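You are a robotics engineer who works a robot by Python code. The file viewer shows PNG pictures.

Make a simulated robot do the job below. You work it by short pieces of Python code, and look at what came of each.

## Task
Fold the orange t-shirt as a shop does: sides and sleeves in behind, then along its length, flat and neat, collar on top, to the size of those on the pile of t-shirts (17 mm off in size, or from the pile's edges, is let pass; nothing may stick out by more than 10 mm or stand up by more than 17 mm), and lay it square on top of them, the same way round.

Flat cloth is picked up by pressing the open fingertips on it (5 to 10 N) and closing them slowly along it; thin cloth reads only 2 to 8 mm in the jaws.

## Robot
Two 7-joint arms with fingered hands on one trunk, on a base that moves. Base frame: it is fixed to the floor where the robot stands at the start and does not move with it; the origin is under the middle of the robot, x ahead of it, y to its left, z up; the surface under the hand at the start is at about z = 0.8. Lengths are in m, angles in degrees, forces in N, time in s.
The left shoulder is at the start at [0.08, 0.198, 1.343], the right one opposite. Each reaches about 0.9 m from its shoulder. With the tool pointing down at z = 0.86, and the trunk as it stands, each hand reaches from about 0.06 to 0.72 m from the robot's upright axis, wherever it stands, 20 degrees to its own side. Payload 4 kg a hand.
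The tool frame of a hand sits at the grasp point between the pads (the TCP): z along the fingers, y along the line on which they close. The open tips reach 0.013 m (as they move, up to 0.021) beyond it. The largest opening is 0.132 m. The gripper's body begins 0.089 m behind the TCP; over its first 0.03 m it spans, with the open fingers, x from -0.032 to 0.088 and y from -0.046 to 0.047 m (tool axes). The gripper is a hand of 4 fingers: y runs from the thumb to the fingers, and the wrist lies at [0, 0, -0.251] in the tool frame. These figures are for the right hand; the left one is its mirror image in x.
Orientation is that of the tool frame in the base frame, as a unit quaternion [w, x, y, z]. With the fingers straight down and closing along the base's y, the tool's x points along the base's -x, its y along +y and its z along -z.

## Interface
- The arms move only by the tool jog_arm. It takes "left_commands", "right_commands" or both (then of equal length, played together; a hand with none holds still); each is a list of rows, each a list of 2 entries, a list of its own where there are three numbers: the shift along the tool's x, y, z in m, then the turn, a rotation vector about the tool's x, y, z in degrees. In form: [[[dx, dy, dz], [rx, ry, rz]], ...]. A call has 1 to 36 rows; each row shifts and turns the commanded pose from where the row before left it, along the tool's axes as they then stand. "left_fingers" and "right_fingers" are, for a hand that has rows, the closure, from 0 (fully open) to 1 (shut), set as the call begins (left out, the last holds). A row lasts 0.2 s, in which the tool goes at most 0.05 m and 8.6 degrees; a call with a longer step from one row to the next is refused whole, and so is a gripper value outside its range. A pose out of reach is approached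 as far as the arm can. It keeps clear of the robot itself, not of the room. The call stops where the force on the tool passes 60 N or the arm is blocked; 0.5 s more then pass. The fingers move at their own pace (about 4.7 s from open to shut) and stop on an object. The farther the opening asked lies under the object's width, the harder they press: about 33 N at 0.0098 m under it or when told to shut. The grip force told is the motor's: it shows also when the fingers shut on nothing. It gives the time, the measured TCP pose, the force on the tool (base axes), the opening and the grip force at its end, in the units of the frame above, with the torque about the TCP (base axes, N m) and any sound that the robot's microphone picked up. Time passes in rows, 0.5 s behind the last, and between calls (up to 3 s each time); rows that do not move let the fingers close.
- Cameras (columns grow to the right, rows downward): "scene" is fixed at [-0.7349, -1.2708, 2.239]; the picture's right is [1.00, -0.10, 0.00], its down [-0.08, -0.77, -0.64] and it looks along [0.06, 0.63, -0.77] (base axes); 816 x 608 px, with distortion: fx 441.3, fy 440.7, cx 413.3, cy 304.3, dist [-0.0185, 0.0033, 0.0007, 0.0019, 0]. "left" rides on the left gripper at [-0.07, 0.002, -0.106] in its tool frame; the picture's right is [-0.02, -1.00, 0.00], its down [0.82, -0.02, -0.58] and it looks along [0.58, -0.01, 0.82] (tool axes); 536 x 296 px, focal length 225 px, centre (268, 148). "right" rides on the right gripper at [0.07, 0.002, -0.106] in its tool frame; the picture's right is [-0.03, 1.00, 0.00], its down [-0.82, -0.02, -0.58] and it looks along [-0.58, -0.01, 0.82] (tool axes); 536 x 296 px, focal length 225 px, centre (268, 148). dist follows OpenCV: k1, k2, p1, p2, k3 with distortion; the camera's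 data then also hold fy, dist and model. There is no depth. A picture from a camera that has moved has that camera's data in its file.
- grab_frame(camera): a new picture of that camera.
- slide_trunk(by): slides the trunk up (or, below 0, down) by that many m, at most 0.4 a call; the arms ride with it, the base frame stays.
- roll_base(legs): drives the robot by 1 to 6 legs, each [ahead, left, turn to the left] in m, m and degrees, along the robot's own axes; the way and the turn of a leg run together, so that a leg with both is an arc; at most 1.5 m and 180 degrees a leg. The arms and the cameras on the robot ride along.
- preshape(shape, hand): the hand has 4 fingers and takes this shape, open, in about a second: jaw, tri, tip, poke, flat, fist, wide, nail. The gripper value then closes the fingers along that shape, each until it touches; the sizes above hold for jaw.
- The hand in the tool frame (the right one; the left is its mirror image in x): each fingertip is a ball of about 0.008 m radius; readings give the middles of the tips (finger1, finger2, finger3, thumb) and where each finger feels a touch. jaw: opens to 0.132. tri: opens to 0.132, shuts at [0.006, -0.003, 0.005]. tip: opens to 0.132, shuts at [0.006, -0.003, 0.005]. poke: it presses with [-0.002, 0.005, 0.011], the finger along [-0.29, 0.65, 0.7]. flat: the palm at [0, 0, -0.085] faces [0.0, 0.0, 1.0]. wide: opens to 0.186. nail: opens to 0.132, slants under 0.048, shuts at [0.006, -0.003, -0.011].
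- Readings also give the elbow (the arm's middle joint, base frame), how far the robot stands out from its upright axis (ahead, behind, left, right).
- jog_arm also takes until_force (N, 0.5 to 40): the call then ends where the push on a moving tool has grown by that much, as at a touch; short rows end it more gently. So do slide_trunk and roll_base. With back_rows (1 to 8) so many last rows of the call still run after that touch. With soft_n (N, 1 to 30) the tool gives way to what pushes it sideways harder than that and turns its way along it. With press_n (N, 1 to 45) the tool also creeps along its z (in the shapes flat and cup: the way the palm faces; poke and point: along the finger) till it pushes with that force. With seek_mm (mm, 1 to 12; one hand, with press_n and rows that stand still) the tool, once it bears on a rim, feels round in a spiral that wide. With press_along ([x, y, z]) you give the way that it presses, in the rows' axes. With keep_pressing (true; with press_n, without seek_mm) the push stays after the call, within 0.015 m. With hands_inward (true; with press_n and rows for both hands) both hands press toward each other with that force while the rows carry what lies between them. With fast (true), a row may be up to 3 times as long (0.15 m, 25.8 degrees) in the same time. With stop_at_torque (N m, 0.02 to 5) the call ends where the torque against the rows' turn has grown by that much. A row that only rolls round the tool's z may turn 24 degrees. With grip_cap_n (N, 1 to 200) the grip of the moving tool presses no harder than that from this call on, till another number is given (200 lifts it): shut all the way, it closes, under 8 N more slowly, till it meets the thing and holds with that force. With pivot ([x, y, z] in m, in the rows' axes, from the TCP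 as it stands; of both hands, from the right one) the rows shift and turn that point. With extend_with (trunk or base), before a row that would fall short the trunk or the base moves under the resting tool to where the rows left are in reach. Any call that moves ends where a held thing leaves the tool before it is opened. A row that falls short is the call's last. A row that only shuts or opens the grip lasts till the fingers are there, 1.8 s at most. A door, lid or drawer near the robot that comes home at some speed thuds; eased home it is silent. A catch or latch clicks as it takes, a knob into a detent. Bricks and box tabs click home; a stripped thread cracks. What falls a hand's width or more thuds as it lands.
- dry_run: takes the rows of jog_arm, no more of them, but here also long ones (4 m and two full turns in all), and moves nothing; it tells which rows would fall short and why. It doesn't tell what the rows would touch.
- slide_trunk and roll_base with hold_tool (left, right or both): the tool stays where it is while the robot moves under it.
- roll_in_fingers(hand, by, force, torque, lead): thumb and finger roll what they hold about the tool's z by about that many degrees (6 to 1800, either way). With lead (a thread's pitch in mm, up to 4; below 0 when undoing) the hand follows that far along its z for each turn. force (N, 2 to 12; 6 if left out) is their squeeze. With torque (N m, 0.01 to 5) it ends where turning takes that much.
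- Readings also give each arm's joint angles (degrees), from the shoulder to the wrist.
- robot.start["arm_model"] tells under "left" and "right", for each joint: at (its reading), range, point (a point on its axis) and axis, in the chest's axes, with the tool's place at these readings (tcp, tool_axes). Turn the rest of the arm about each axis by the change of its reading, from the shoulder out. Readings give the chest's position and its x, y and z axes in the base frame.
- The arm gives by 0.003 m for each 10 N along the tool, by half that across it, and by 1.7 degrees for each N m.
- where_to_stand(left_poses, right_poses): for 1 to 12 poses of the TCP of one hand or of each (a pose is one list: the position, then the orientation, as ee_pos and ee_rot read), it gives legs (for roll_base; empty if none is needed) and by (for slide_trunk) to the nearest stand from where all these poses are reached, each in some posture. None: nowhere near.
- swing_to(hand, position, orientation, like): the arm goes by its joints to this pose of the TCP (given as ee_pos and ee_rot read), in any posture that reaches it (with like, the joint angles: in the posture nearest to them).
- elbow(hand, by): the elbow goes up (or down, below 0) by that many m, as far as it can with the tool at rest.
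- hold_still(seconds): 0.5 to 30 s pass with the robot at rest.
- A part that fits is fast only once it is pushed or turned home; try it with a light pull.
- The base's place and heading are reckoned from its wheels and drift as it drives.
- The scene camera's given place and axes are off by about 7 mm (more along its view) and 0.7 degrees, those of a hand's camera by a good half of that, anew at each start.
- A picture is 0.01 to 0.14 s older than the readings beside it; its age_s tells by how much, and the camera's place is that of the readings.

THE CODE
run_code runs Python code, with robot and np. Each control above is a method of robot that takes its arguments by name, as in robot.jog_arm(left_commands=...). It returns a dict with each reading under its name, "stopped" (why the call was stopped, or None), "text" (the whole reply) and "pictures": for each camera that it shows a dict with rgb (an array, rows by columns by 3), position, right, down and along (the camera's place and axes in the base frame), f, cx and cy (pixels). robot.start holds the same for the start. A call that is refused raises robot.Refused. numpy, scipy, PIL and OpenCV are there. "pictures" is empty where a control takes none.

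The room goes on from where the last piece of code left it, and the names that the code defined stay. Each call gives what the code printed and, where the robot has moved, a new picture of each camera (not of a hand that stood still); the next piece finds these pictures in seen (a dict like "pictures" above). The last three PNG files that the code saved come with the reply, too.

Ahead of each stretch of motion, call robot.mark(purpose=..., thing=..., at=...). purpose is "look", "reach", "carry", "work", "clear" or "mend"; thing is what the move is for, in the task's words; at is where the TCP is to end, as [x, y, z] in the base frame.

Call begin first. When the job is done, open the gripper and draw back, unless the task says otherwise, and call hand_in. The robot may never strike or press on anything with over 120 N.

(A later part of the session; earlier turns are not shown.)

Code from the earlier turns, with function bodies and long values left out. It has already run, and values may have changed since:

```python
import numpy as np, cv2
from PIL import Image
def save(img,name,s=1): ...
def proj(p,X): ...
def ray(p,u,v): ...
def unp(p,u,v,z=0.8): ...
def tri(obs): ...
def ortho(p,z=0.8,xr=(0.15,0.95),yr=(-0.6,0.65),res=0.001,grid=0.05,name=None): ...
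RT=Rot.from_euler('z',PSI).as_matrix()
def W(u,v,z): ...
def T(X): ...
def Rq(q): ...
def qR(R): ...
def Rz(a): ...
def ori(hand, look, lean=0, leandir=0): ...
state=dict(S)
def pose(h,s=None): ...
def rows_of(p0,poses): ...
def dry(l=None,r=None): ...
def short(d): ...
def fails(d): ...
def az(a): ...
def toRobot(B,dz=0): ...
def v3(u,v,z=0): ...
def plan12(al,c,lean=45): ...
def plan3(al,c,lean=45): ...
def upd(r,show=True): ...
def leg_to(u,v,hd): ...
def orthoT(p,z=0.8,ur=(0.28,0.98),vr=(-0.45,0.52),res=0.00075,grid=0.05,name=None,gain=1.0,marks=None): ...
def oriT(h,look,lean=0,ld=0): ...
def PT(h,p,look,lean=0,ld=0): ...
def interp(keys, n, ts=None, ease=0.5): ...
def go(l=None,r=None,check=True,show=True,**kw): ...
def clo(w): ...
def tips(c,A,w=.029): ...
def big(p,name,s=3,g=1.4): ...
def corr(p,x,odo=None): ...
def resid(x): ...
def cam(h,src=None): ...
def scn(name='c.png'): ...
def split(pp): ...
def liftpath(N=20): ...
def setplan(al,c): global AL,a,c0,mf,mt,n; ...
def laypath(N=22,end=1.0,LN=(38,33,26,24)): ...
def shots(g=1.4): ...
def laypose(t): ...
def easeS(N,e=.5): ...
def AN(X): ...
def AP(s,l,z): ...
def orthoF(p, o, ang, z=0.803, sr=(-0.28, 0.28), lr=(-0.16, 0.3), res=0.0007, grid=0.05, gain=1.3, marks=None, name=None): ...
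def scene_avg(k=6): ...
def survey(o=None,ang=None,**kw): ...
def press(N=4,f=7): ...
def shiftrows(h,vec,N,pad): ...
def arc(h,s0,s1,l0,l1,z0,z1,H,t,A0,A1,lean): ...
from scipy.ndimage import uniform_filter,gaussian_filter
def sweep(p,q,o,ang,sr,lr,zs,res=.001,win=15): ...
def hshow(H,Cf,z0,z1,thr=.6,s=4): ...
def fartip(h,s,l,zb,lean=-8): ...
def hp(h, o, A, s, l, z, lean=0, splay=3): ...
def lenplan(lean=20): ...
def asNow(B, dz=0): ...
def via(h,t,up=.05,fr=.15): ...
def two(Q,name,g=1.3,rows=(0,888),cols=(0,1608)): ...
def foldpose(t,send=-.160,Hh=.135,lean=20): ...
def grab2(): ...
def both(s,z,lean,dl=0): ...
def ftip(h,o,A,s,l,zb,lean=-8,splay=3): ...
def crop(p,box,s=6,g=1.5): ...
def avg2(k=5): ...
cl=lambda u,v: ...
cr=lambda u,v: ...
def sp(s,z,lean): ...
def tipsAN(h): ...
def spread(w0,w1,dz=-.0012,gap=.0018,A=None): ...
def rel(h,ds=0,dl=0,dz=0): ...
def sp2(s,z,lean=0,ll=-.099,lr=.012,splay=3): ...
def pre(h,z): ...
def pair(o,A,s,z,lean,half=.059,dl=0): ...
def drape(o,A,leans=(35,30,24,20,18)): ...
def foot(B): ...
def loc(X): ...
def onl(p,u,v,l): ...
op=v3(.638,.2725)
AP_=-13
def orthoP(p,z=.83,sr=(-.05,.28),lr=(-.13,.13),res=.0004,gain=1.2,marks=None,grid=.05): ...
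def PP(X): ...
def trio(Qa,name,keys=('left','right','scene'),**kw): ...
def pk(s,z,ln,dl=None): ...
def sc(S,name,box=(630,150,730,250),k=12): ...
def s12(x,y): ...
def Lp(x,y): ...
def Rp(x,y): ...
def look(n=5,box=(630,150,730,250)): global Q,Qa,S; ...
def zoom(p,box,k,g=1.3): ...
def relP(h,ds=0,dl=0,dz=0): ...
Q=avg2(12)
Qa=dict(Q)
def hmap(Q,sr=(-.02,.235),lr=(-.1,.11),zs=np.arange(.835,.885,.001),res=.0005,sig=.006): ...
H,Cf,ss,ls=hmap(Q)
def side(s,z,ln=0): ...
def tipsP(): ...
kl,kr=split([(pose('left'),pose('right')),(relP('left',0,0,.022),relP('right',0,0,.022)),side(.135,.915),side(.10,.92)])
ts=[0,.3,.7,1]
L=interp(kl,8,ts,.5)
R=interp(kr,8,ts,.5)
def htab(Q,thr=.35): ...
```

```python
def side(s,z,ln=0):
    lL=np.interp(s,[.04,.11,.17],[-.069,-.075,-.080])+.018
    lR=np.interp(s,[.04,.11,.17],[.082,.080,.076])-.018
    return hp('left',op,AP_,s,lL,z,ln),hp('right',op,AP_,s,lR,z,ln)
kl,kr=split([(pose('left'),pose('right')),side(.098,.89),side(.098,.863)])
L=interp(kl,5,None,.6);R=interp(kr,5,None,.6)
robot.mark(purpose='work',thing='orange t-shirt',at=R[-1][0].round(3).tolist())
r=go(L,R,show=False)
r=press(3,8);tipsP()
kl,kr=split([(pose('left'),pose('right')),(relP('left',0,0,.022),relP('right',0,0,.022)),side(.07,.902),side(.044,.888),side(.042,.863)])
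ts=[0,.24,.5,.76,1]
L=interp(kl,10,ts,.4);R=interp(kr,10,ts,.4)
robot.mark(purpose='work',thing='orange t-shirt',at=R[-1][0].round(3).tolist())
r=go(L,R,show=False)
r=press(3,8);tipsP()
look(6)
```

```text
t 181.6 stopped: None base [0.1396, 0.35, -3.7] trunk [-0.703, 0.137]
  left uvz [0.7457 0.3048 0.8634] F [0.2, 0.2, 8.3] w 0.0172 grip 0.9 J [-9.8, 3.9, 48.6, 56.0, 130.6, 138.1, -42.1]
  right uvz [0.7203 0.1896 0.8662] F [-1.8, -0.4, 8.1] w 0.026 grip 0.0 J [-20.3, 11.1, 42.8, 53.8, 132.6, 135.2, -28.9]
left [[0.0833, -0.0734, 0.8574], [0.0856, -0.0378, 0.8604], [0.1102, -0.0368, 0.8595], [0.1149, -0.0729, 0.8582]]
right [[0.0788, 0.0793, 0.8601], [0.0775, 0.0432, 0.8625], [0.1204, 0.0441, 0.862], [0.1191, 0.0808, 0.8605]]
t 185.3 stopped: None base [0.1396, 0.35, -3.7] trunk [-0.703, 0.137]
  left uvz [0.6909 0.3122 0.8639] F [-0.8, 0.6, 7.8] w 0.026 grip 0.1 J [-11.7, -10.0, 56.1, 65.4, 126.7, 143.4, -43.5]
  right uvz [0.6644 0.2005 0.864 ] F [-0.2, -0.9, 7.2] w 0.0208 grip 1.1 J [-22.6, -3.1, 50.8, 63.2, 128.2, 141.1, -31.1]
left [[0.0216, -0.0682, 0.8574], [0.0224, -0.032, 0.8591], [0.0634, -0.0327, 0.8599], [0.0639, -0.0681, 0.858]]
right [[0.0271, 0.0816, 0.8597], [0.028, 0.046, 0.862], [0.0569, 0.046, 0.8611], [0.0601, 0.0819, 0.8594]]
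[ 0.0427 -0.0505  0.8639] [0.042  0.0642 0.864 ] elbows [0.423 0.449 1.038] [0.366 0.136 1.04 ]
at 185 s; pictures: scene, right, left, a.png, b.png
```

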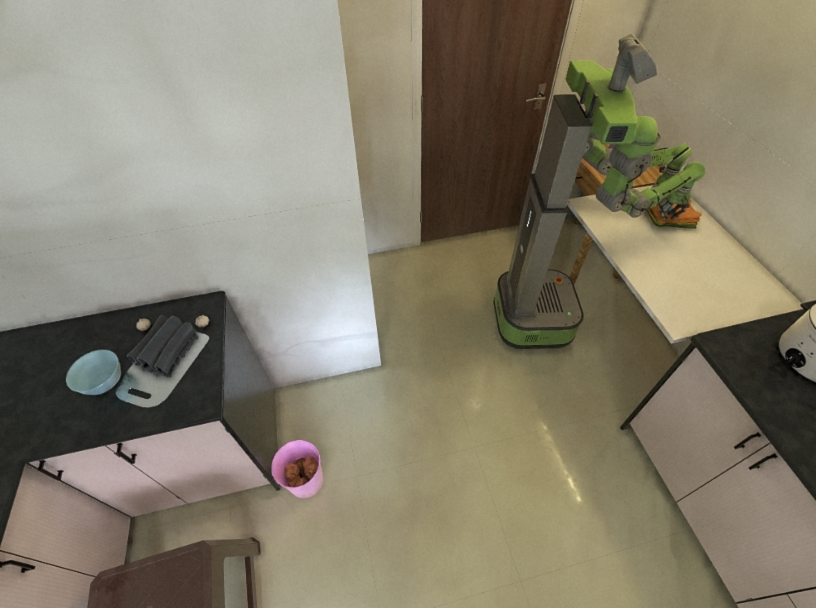

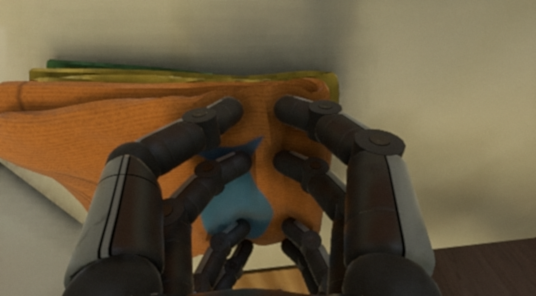

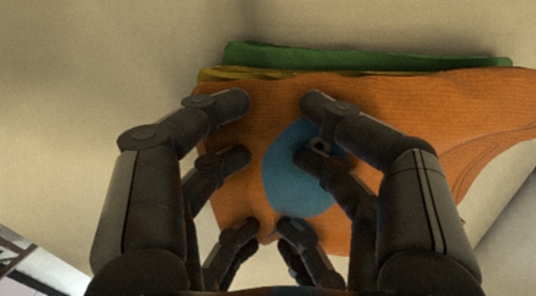

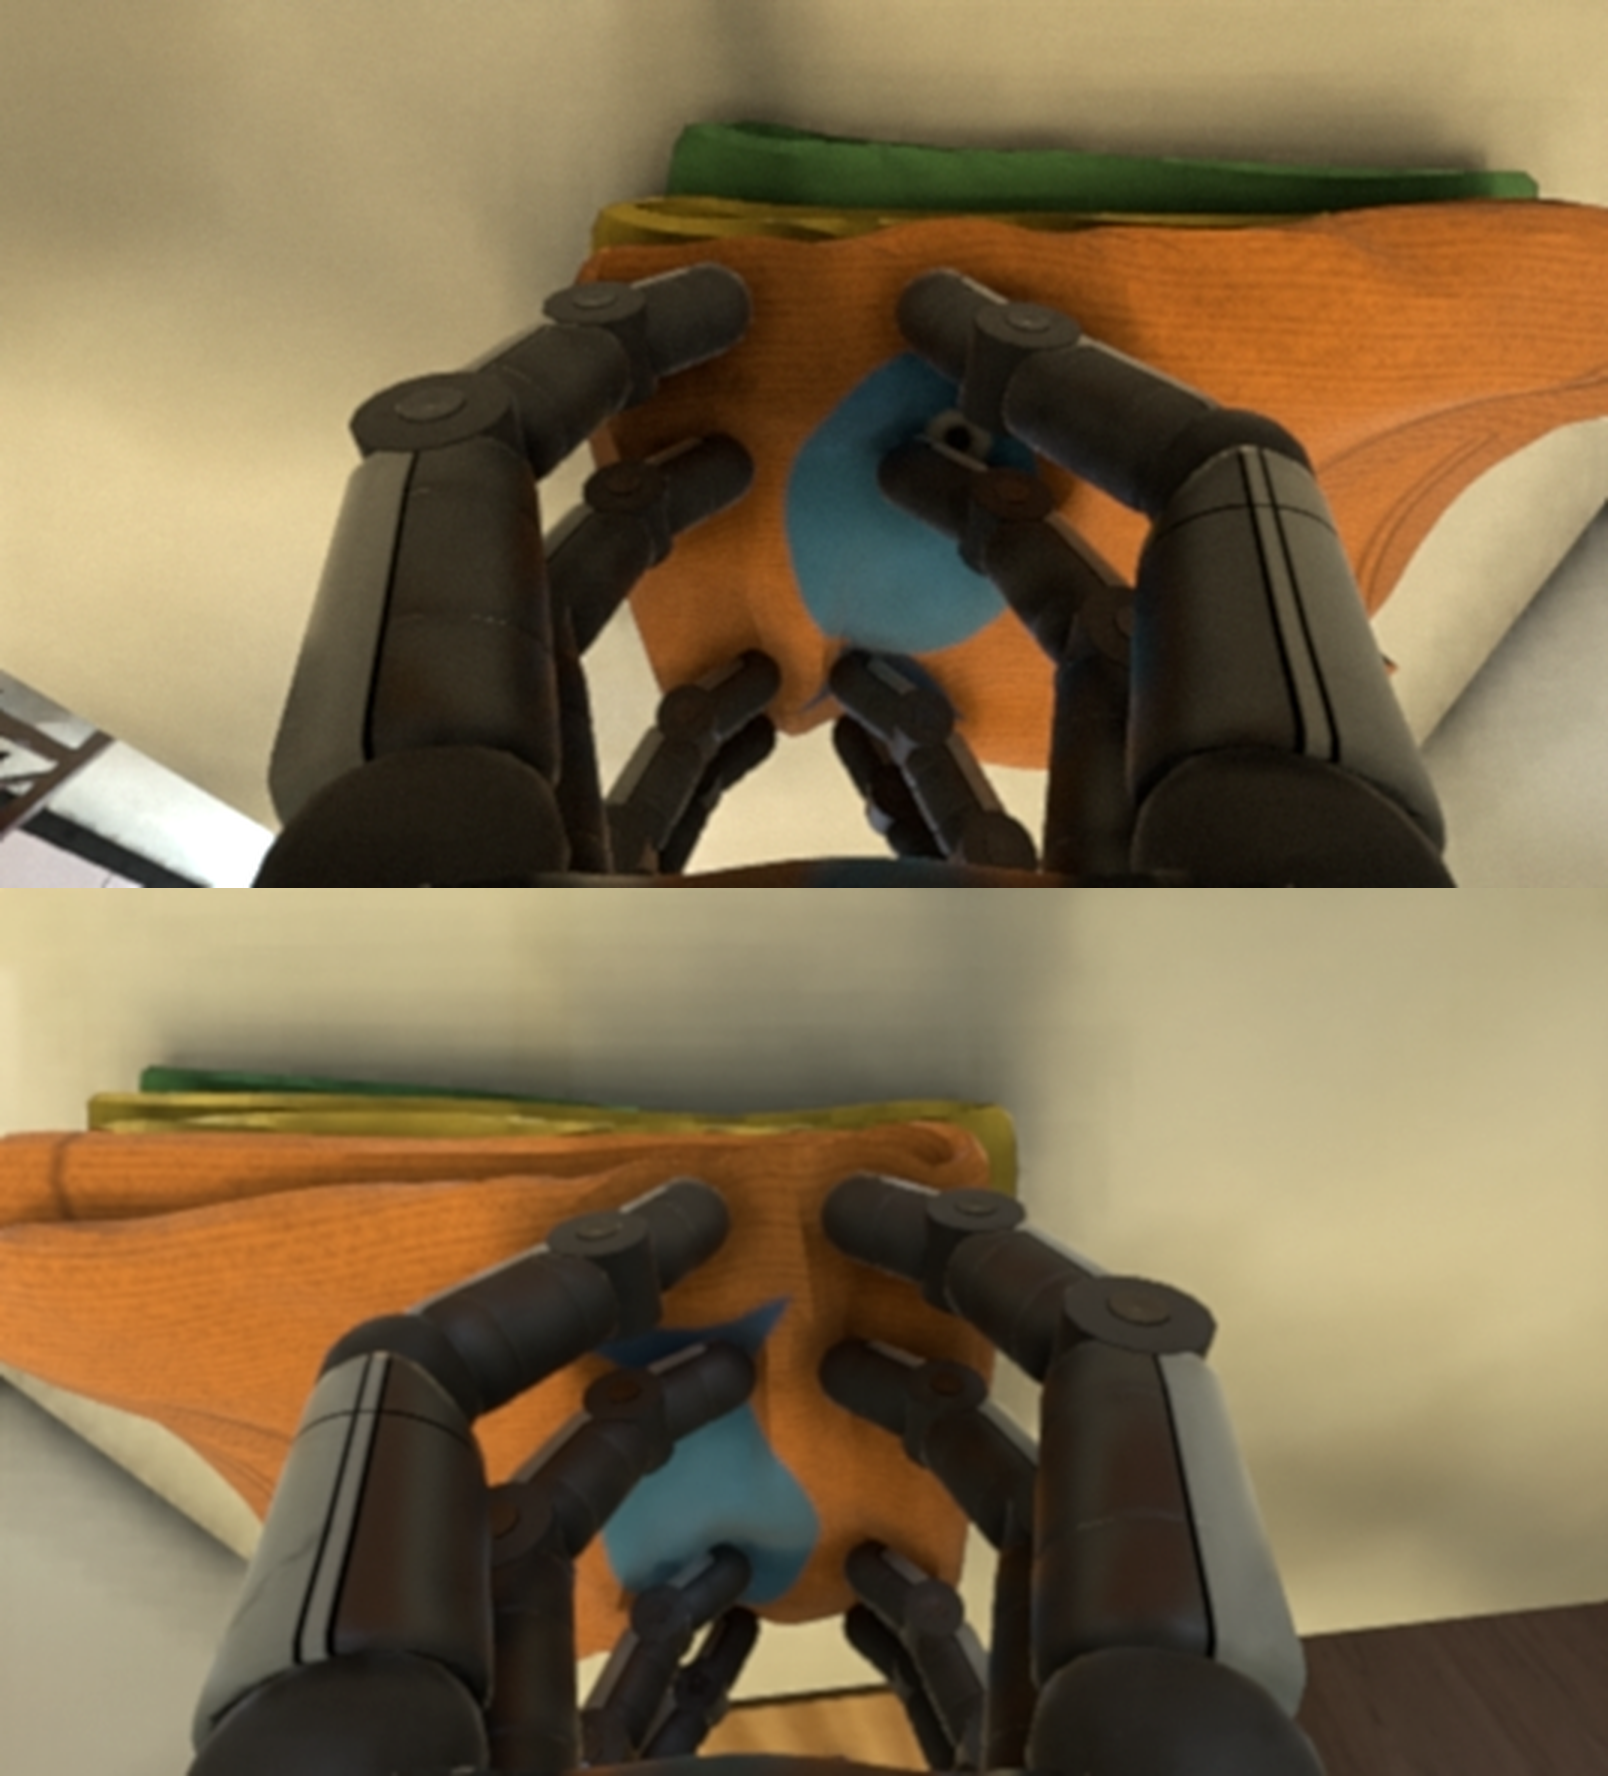

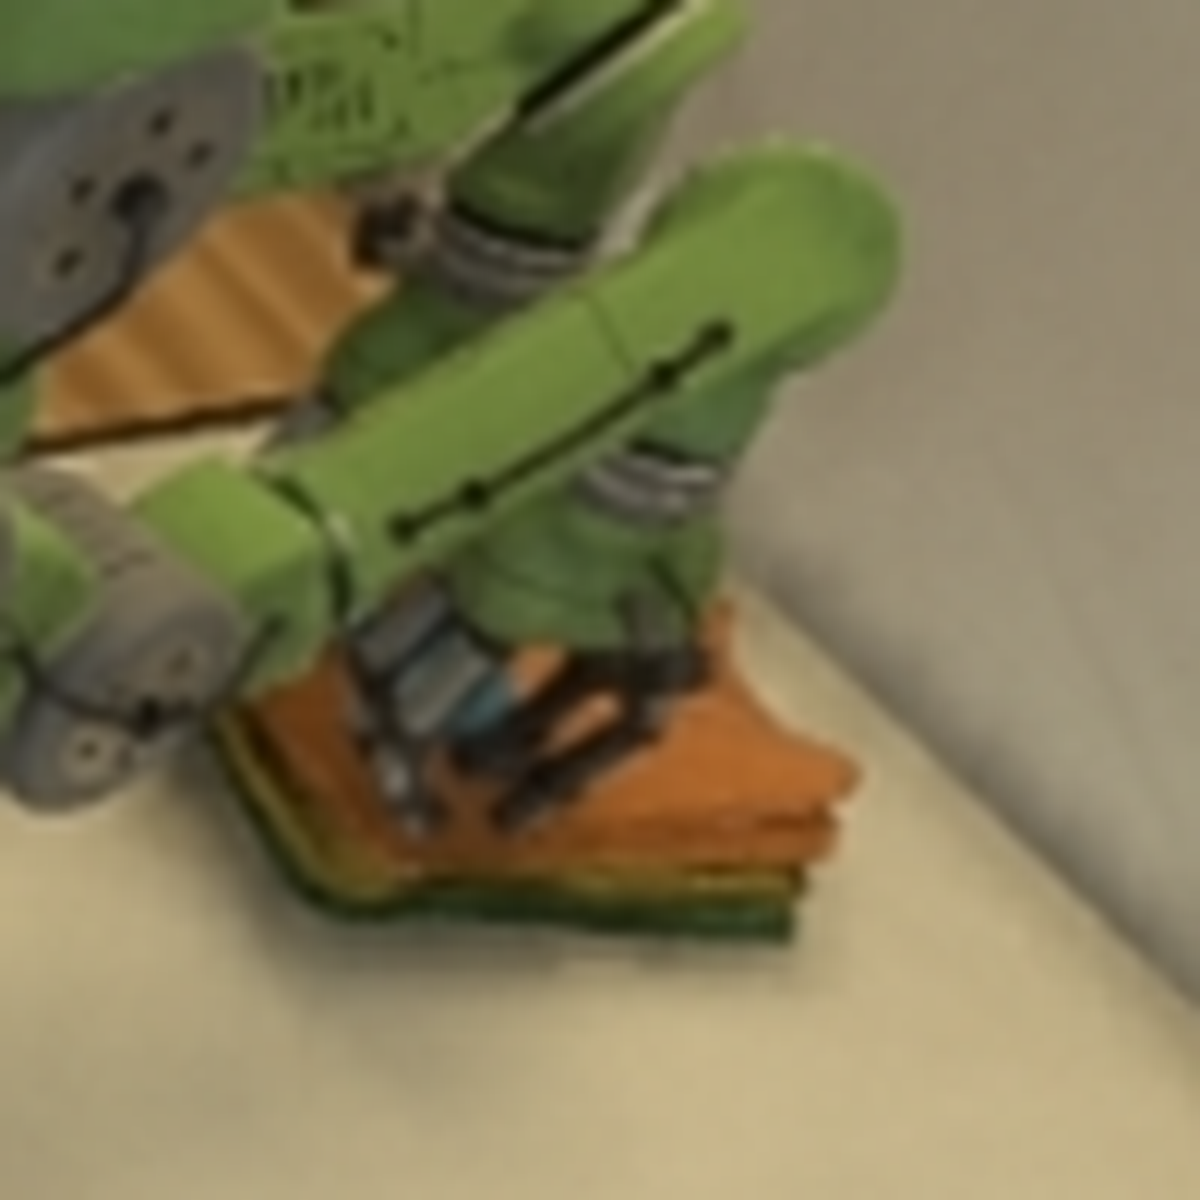

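```python
kl,kr=split([(pose('left'),pose('right')),(relP('left',0,0,.024),relP('right',0,0,.024)),pair(op,AP_,.065,.925,0,half=.062,dl=.005),pair(op,AP_,.10,.945,0,half=.066,dl=.005)])
ts=[0,.28,.68,1]
L=interp(kl,8,ts,.5);R=interp(kr,8,ts,.5)
robot.mark(purpose='clear',thing='orange t-shirt',at=R[-1][0].round(3).tolist())
r=go(L,R)
look(14)
htab(Q)
trio(Qa,'c.png',keys=('left','right'),z=.860,res=.0003,sr=(-.03,.25),lr=(-.11,.12))
```

```text
t 187.4 stopped: None base [0.1396, 0.35, -3.7] trunk [-0.703, 0.137]
  left uvz [0.7489 0.3095 0.9421] F [1.3, -2.6, 0.6] w 0.0247 grip 0.0 J [-9.1, 1.8, 66.7, 46.2, 120.1, 151.7, -53.0]
  right uvz [0.7204 0.1809 0.9425] F [-1.7, 0.0, 0.1] w 0.0286 grip 0.0 J [-19.4, 10.9, 55.4, 49.2, 118.6, 153.1, -43.8]
[ 0.0998 -0.061   0.9421] [0.1009 0.0707 0.9425] elbows [0.479 0.432 1.101] [0.427 0.136 1.097]
 0.230   .   .   .   .   .   .   .   .   .   .   .   .   .   .   .   .   .   .   .   .   .
 0.215   .   .   .   .   .   .   .   .   .   .   .   .   .   .   .   .   .   .   .   .   .
 0.200   .   .   .   .   .  40  42   .   .   .   .   .   .  48  48   .   .   .   .   .   .
 0.185   .   .   .   .   .   .   .   .   .   .   .   .   .   .   .   .   .   .   .   .   .
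 0.170   .  47   .  68   .   .   .   .   .   .   .   .   .   .   .   .  73  64  64  55   .
 0.155   .   .   .  67  65   .   .   .   .  62  62   .   .   .   .  62  77   .  62   .   .
 0.140   .   .  68  67  54   .   .   .  48   .   .   .  83  83   .   .  65  67   .   .   .
 0.125   .  35  66  65  65  64  47  72  62   .  60  61  61  62  62  63  64  68  61   .   .
 0.110   .  59   .   .   .  65   .  62  62  61  61  61  62  62  64  65  68  69  61   .   .
 0.095   .   .   .   .   .  71  70  71  72  63  62  60  61  62  63  64  47  61  61   .   .
 0.080   .   .   .   .   .   .   .  48  50  42  41  58  59  63  41  69  69   .  60   .   .
 0.065   .   .   .  54   .   .   .   .  38   .  38   .   .   .   .  62   .  57  57   .   .
 0.050   .   .   .   .   .   .   .   .   .   .  58   .   .   .   .   .   .   .  59   .   .
 0.035   .   .   .   .   .   .   .   .   .   .   .   .   .   .   .   .   .   .  61   .   .
 0.020   .   .   .   .   .   .   .   .   .   .   .   .   .   .   .   .   .   .   .   .   .
 0.005   .   .   .   .   .  56   .   .   .   .   .   .   .  60  60  35   .   .   .   .   .
-0.010   .   .   .   .   .   .   .   .   .   .   .   .   .   .   .   .   .   .   .   .   .
       -90 -80 -70 -60 -50 -40 -30 -20 -10   0  10  20  30  40  50  60  70  80  90 100 110
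at 187 s; pictures: scene, right, left, a.png, b.png, c.png
```

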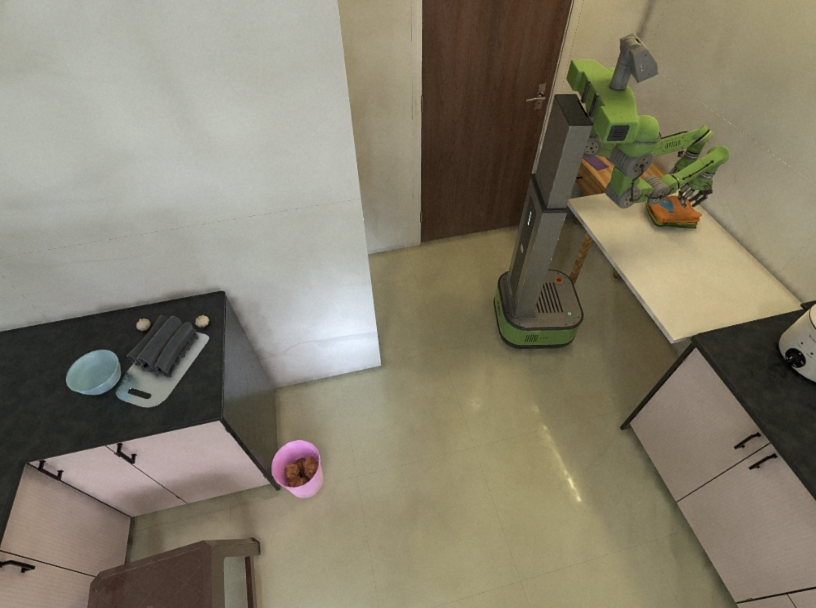

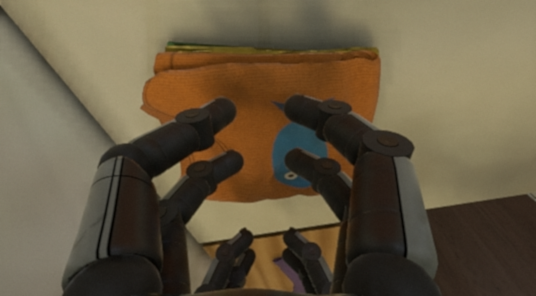

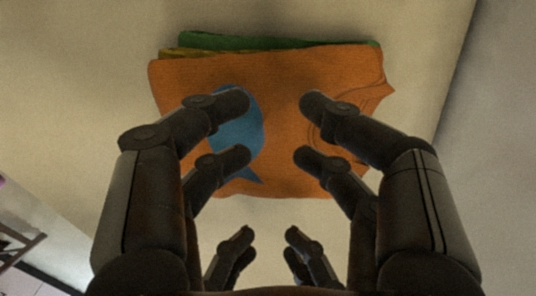

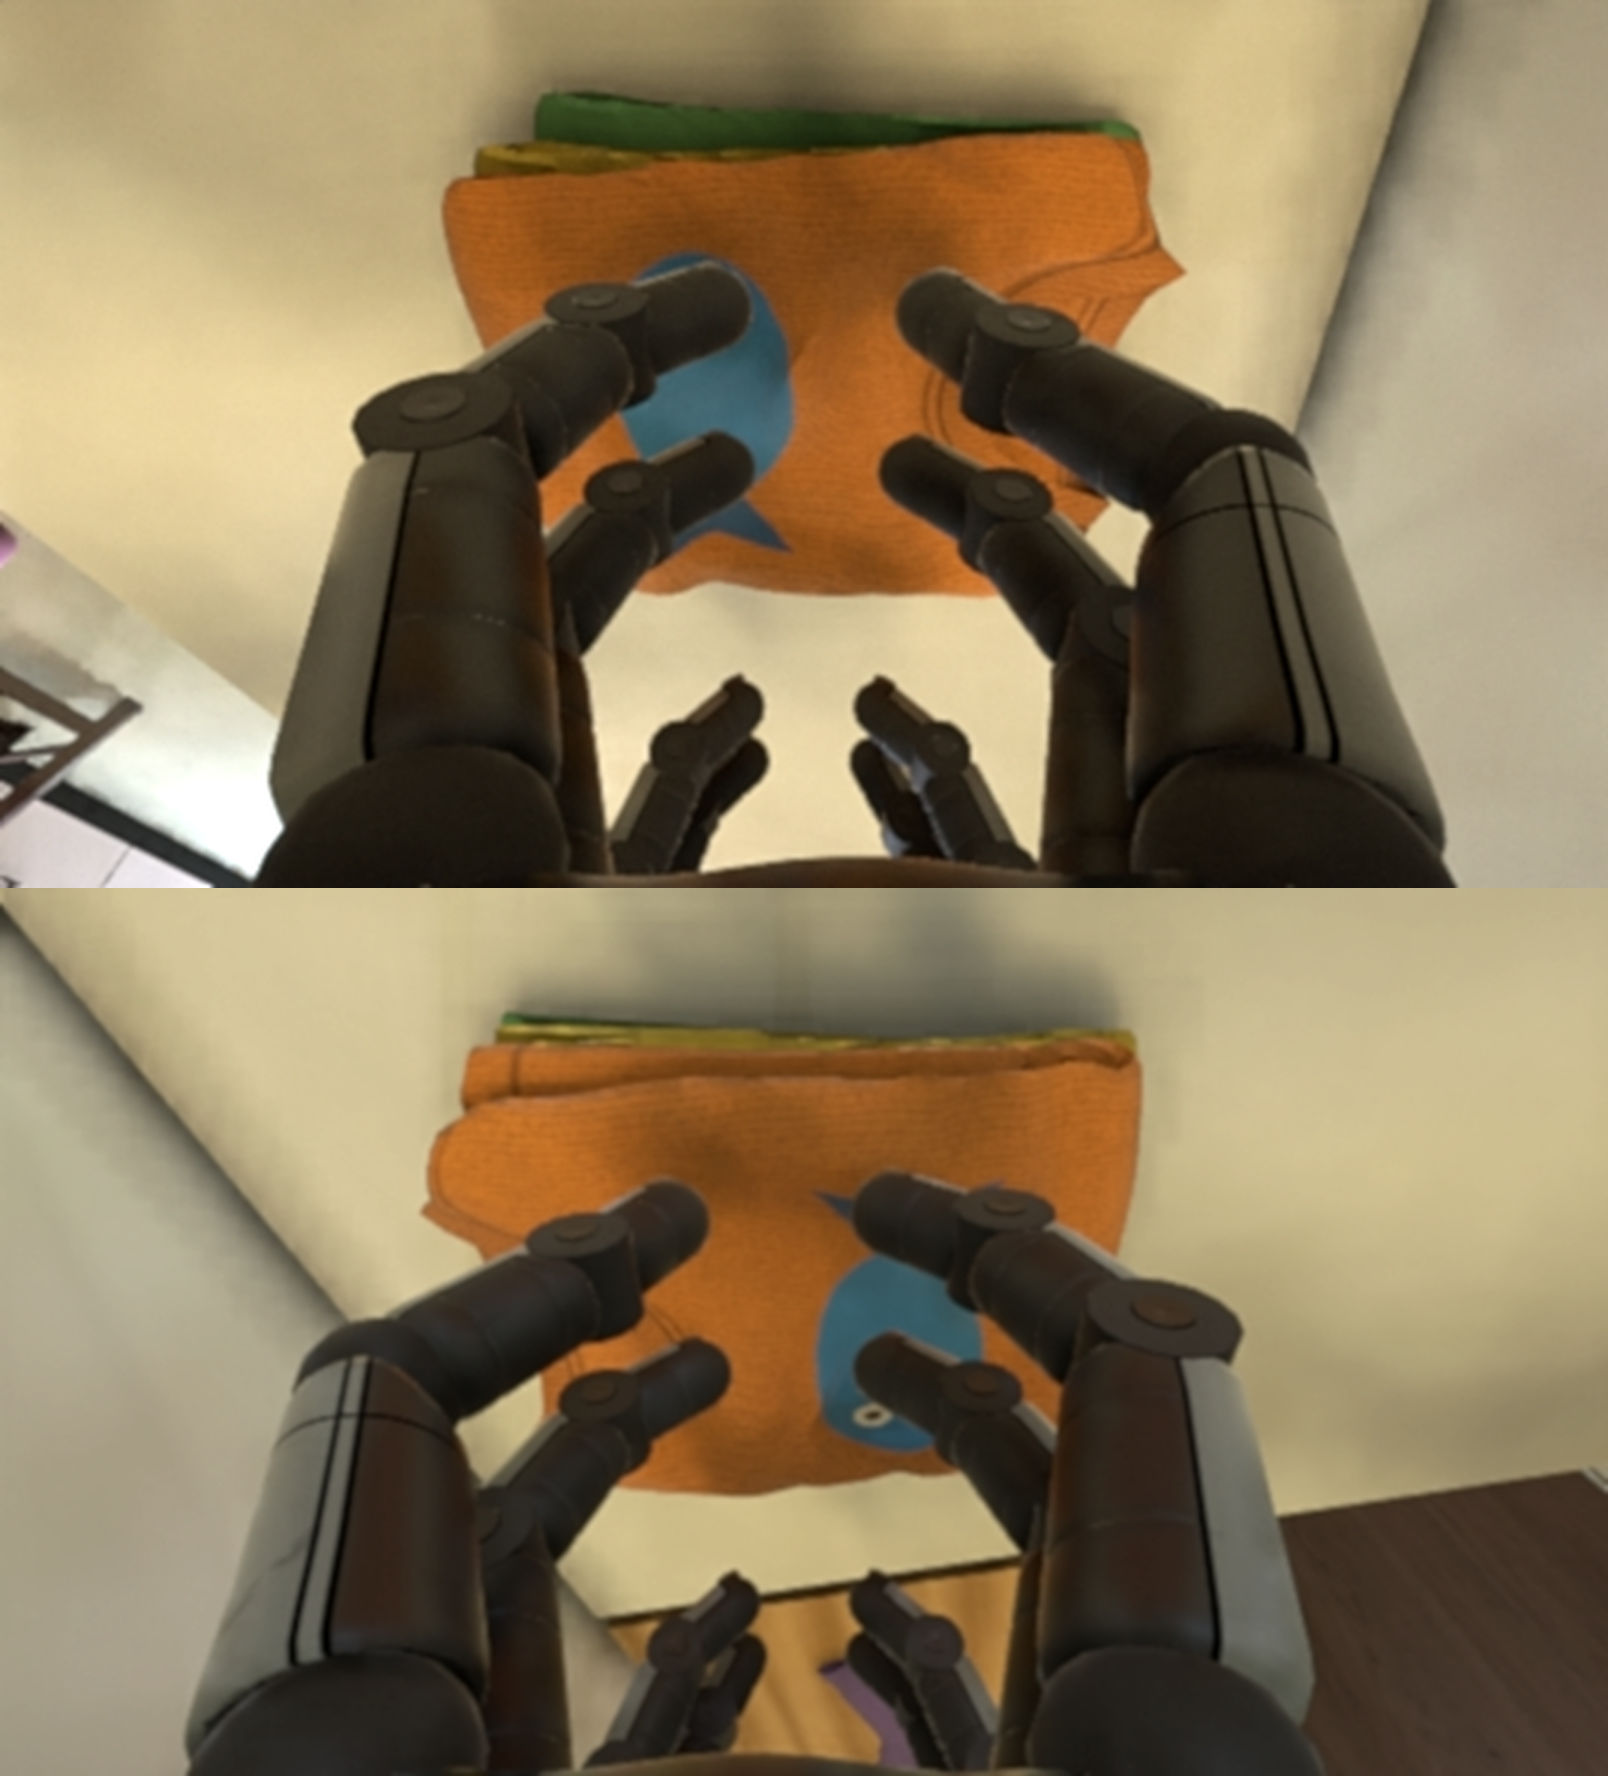

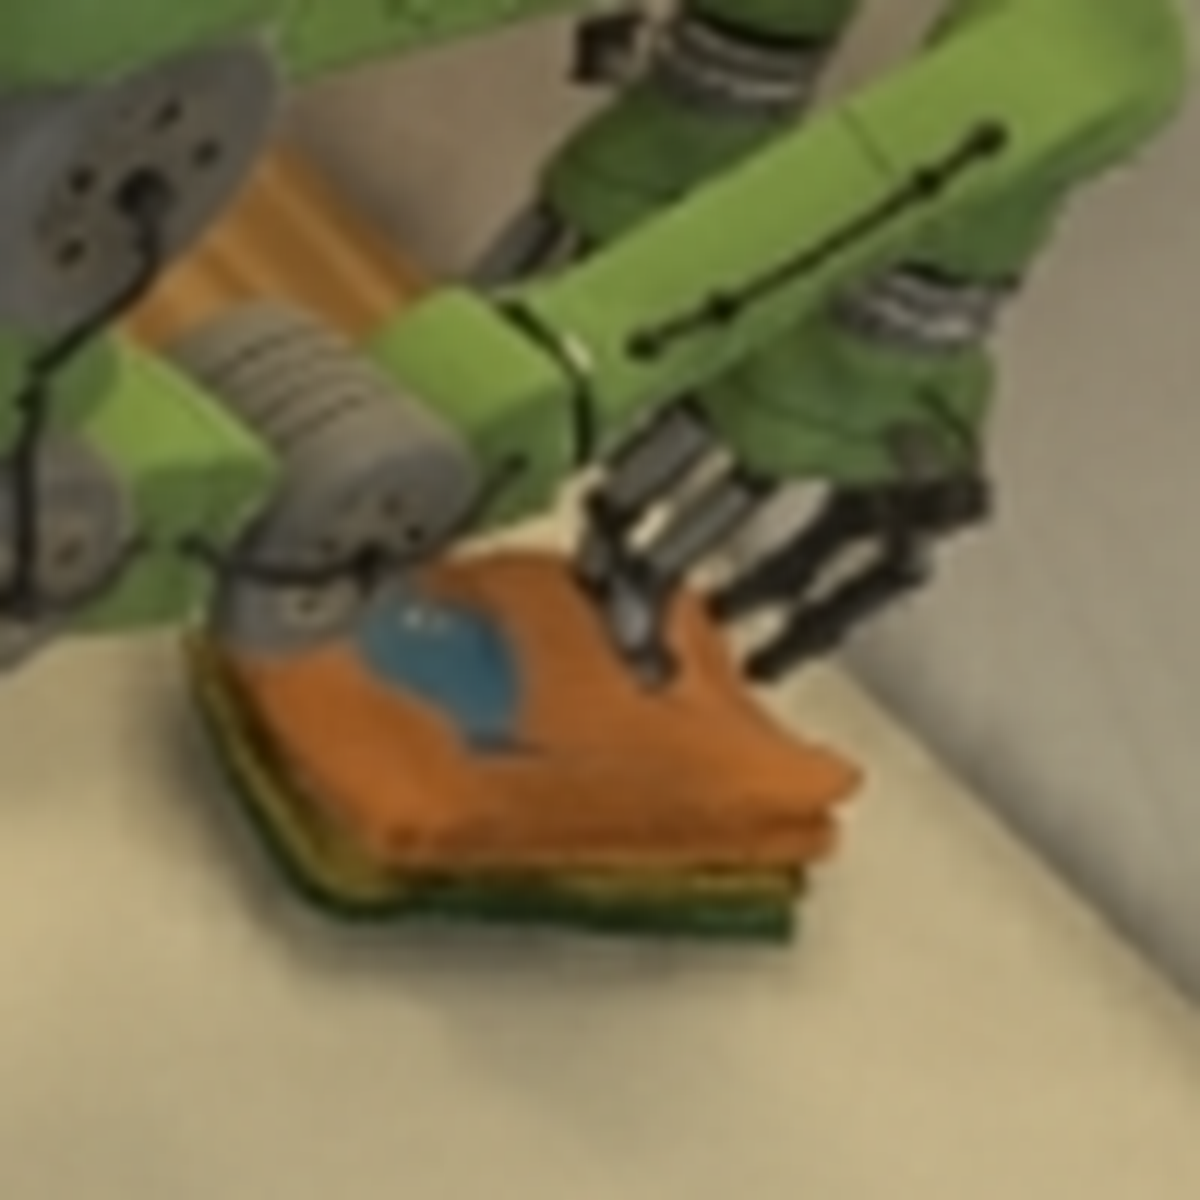

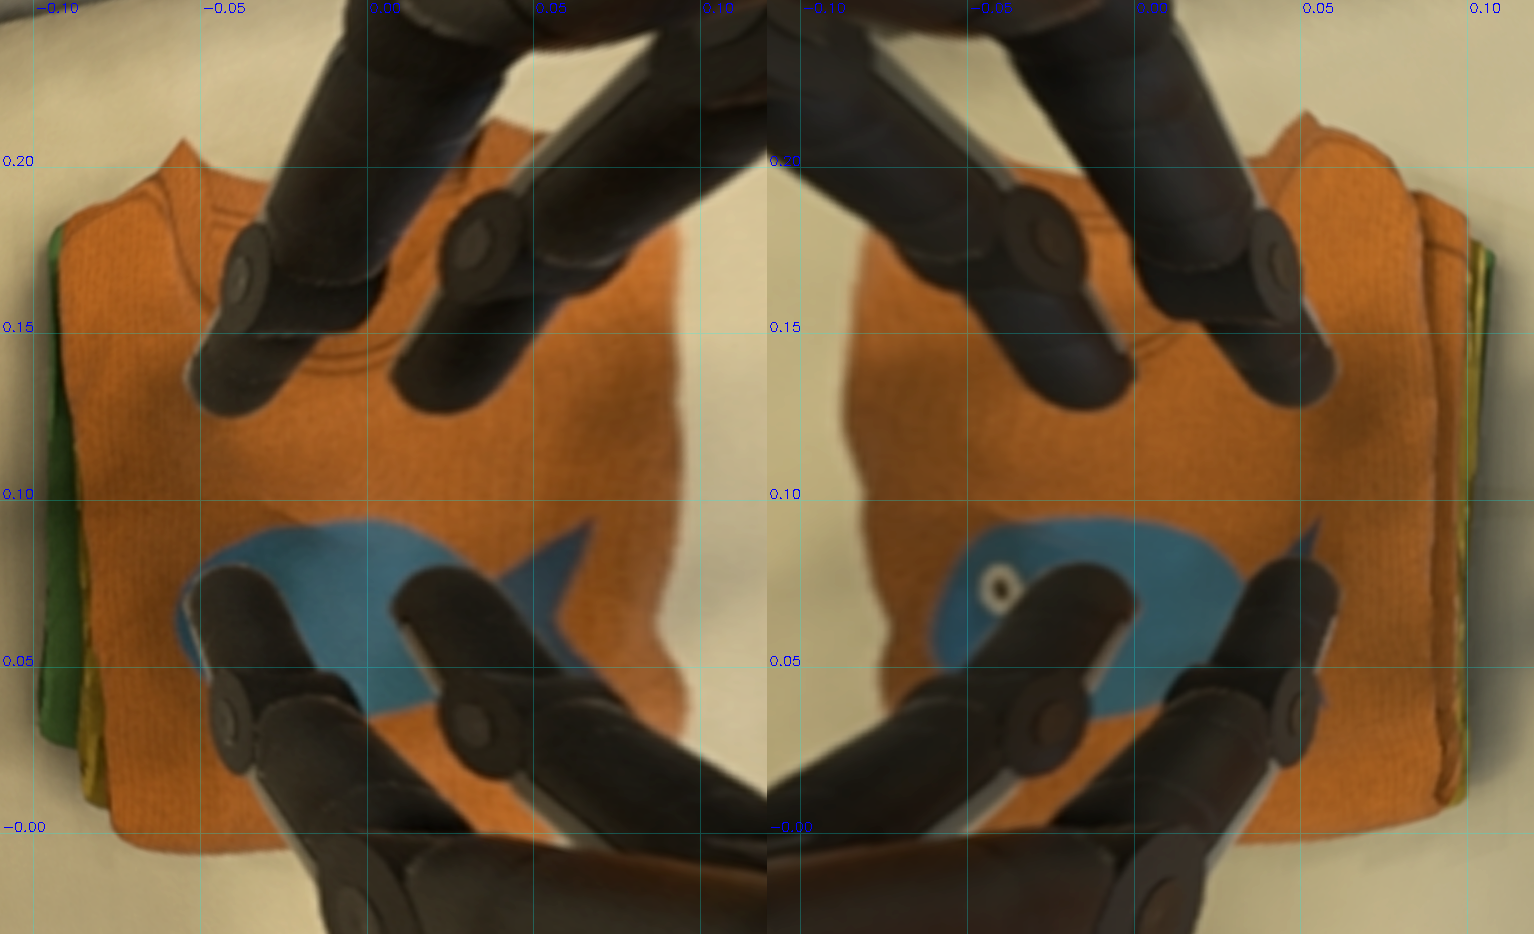

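```python
def two_(s,lL,lR,zL,zR): return hp('left',op,AP_,s,lL,zL,0),hp('right',op,AP_,s,lR,zR,0)
ks=[(pose('left'),pose('right')),two_(.138,-.108,.115,.915,.913),two_(.153,-.127,.131,.878,.875),two_(.155,-.126,.130,.858,.8535)]
kl,kr=split(ks);ts=[0,.42,.78,1]
L=interp(kl,10,ts,.6);R=interp(kr,10,ts,.6)
L2=interp([L[-1],two_(.155,-.1075,.1215,.857,.853)[0]],6,None,.4);R2=interp([R[-1],two_(.155,-.1075,.1215,.857,.853)[1]],6,None,.4)
robot.mark(purpose='work',thing='orange t-shirt',at=L2[-1][0].round(3).tolist())
r=go(L+L2,R+R2)
tipsP()
look(10)
trio(Qa,'c.png',keys=('left','right'),z=.856,res=.0003,sr=(-.03,.25),lr=(-.12,.13))
```

```text
t 191.1 stopped: None base [0.1396, 0.35, -3.7] trunk [-0.703, 0.137]
  left uvz [0.8135 0.3427 0.857 ] F [-0.3, 0.3, 0.3] w 0.0247 grip 0.1 J [-3.0, 17.3, 40.1, 45.7, 137.0, 128.8, -42.3]
  right uvz [0.7616 0.1194 0.853 ] F [-0.2, 0.0, 1.0] w 0.0286 grip 0.0 J [-12.4, 22.6, 30.9, 49.9, 136.9, 128.2, -32.9]
left [[0.1333, -0.1252, 0.8499], [0.135, -0.0893, 0.8523], [0.1762, -0.0897, 0.8524], [0.1765, -0.1254, 0.851]]
right [[0.1348, 0.1391, 0.8476], [0.1334, 0.1029, 0.849], [0.1763, 0.1025, 0.849], [0.1762, 0.1392, 0.8474]]
[ 0.1552 -0.1078  0.857 ] [0.1548 0.1213 0.853 ] elbows [0.519 0.44  1.076] [0.449 0.111 1.07 ]
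at 191 s; pictures: scene, right, left, a.png, b.png, c.png
```

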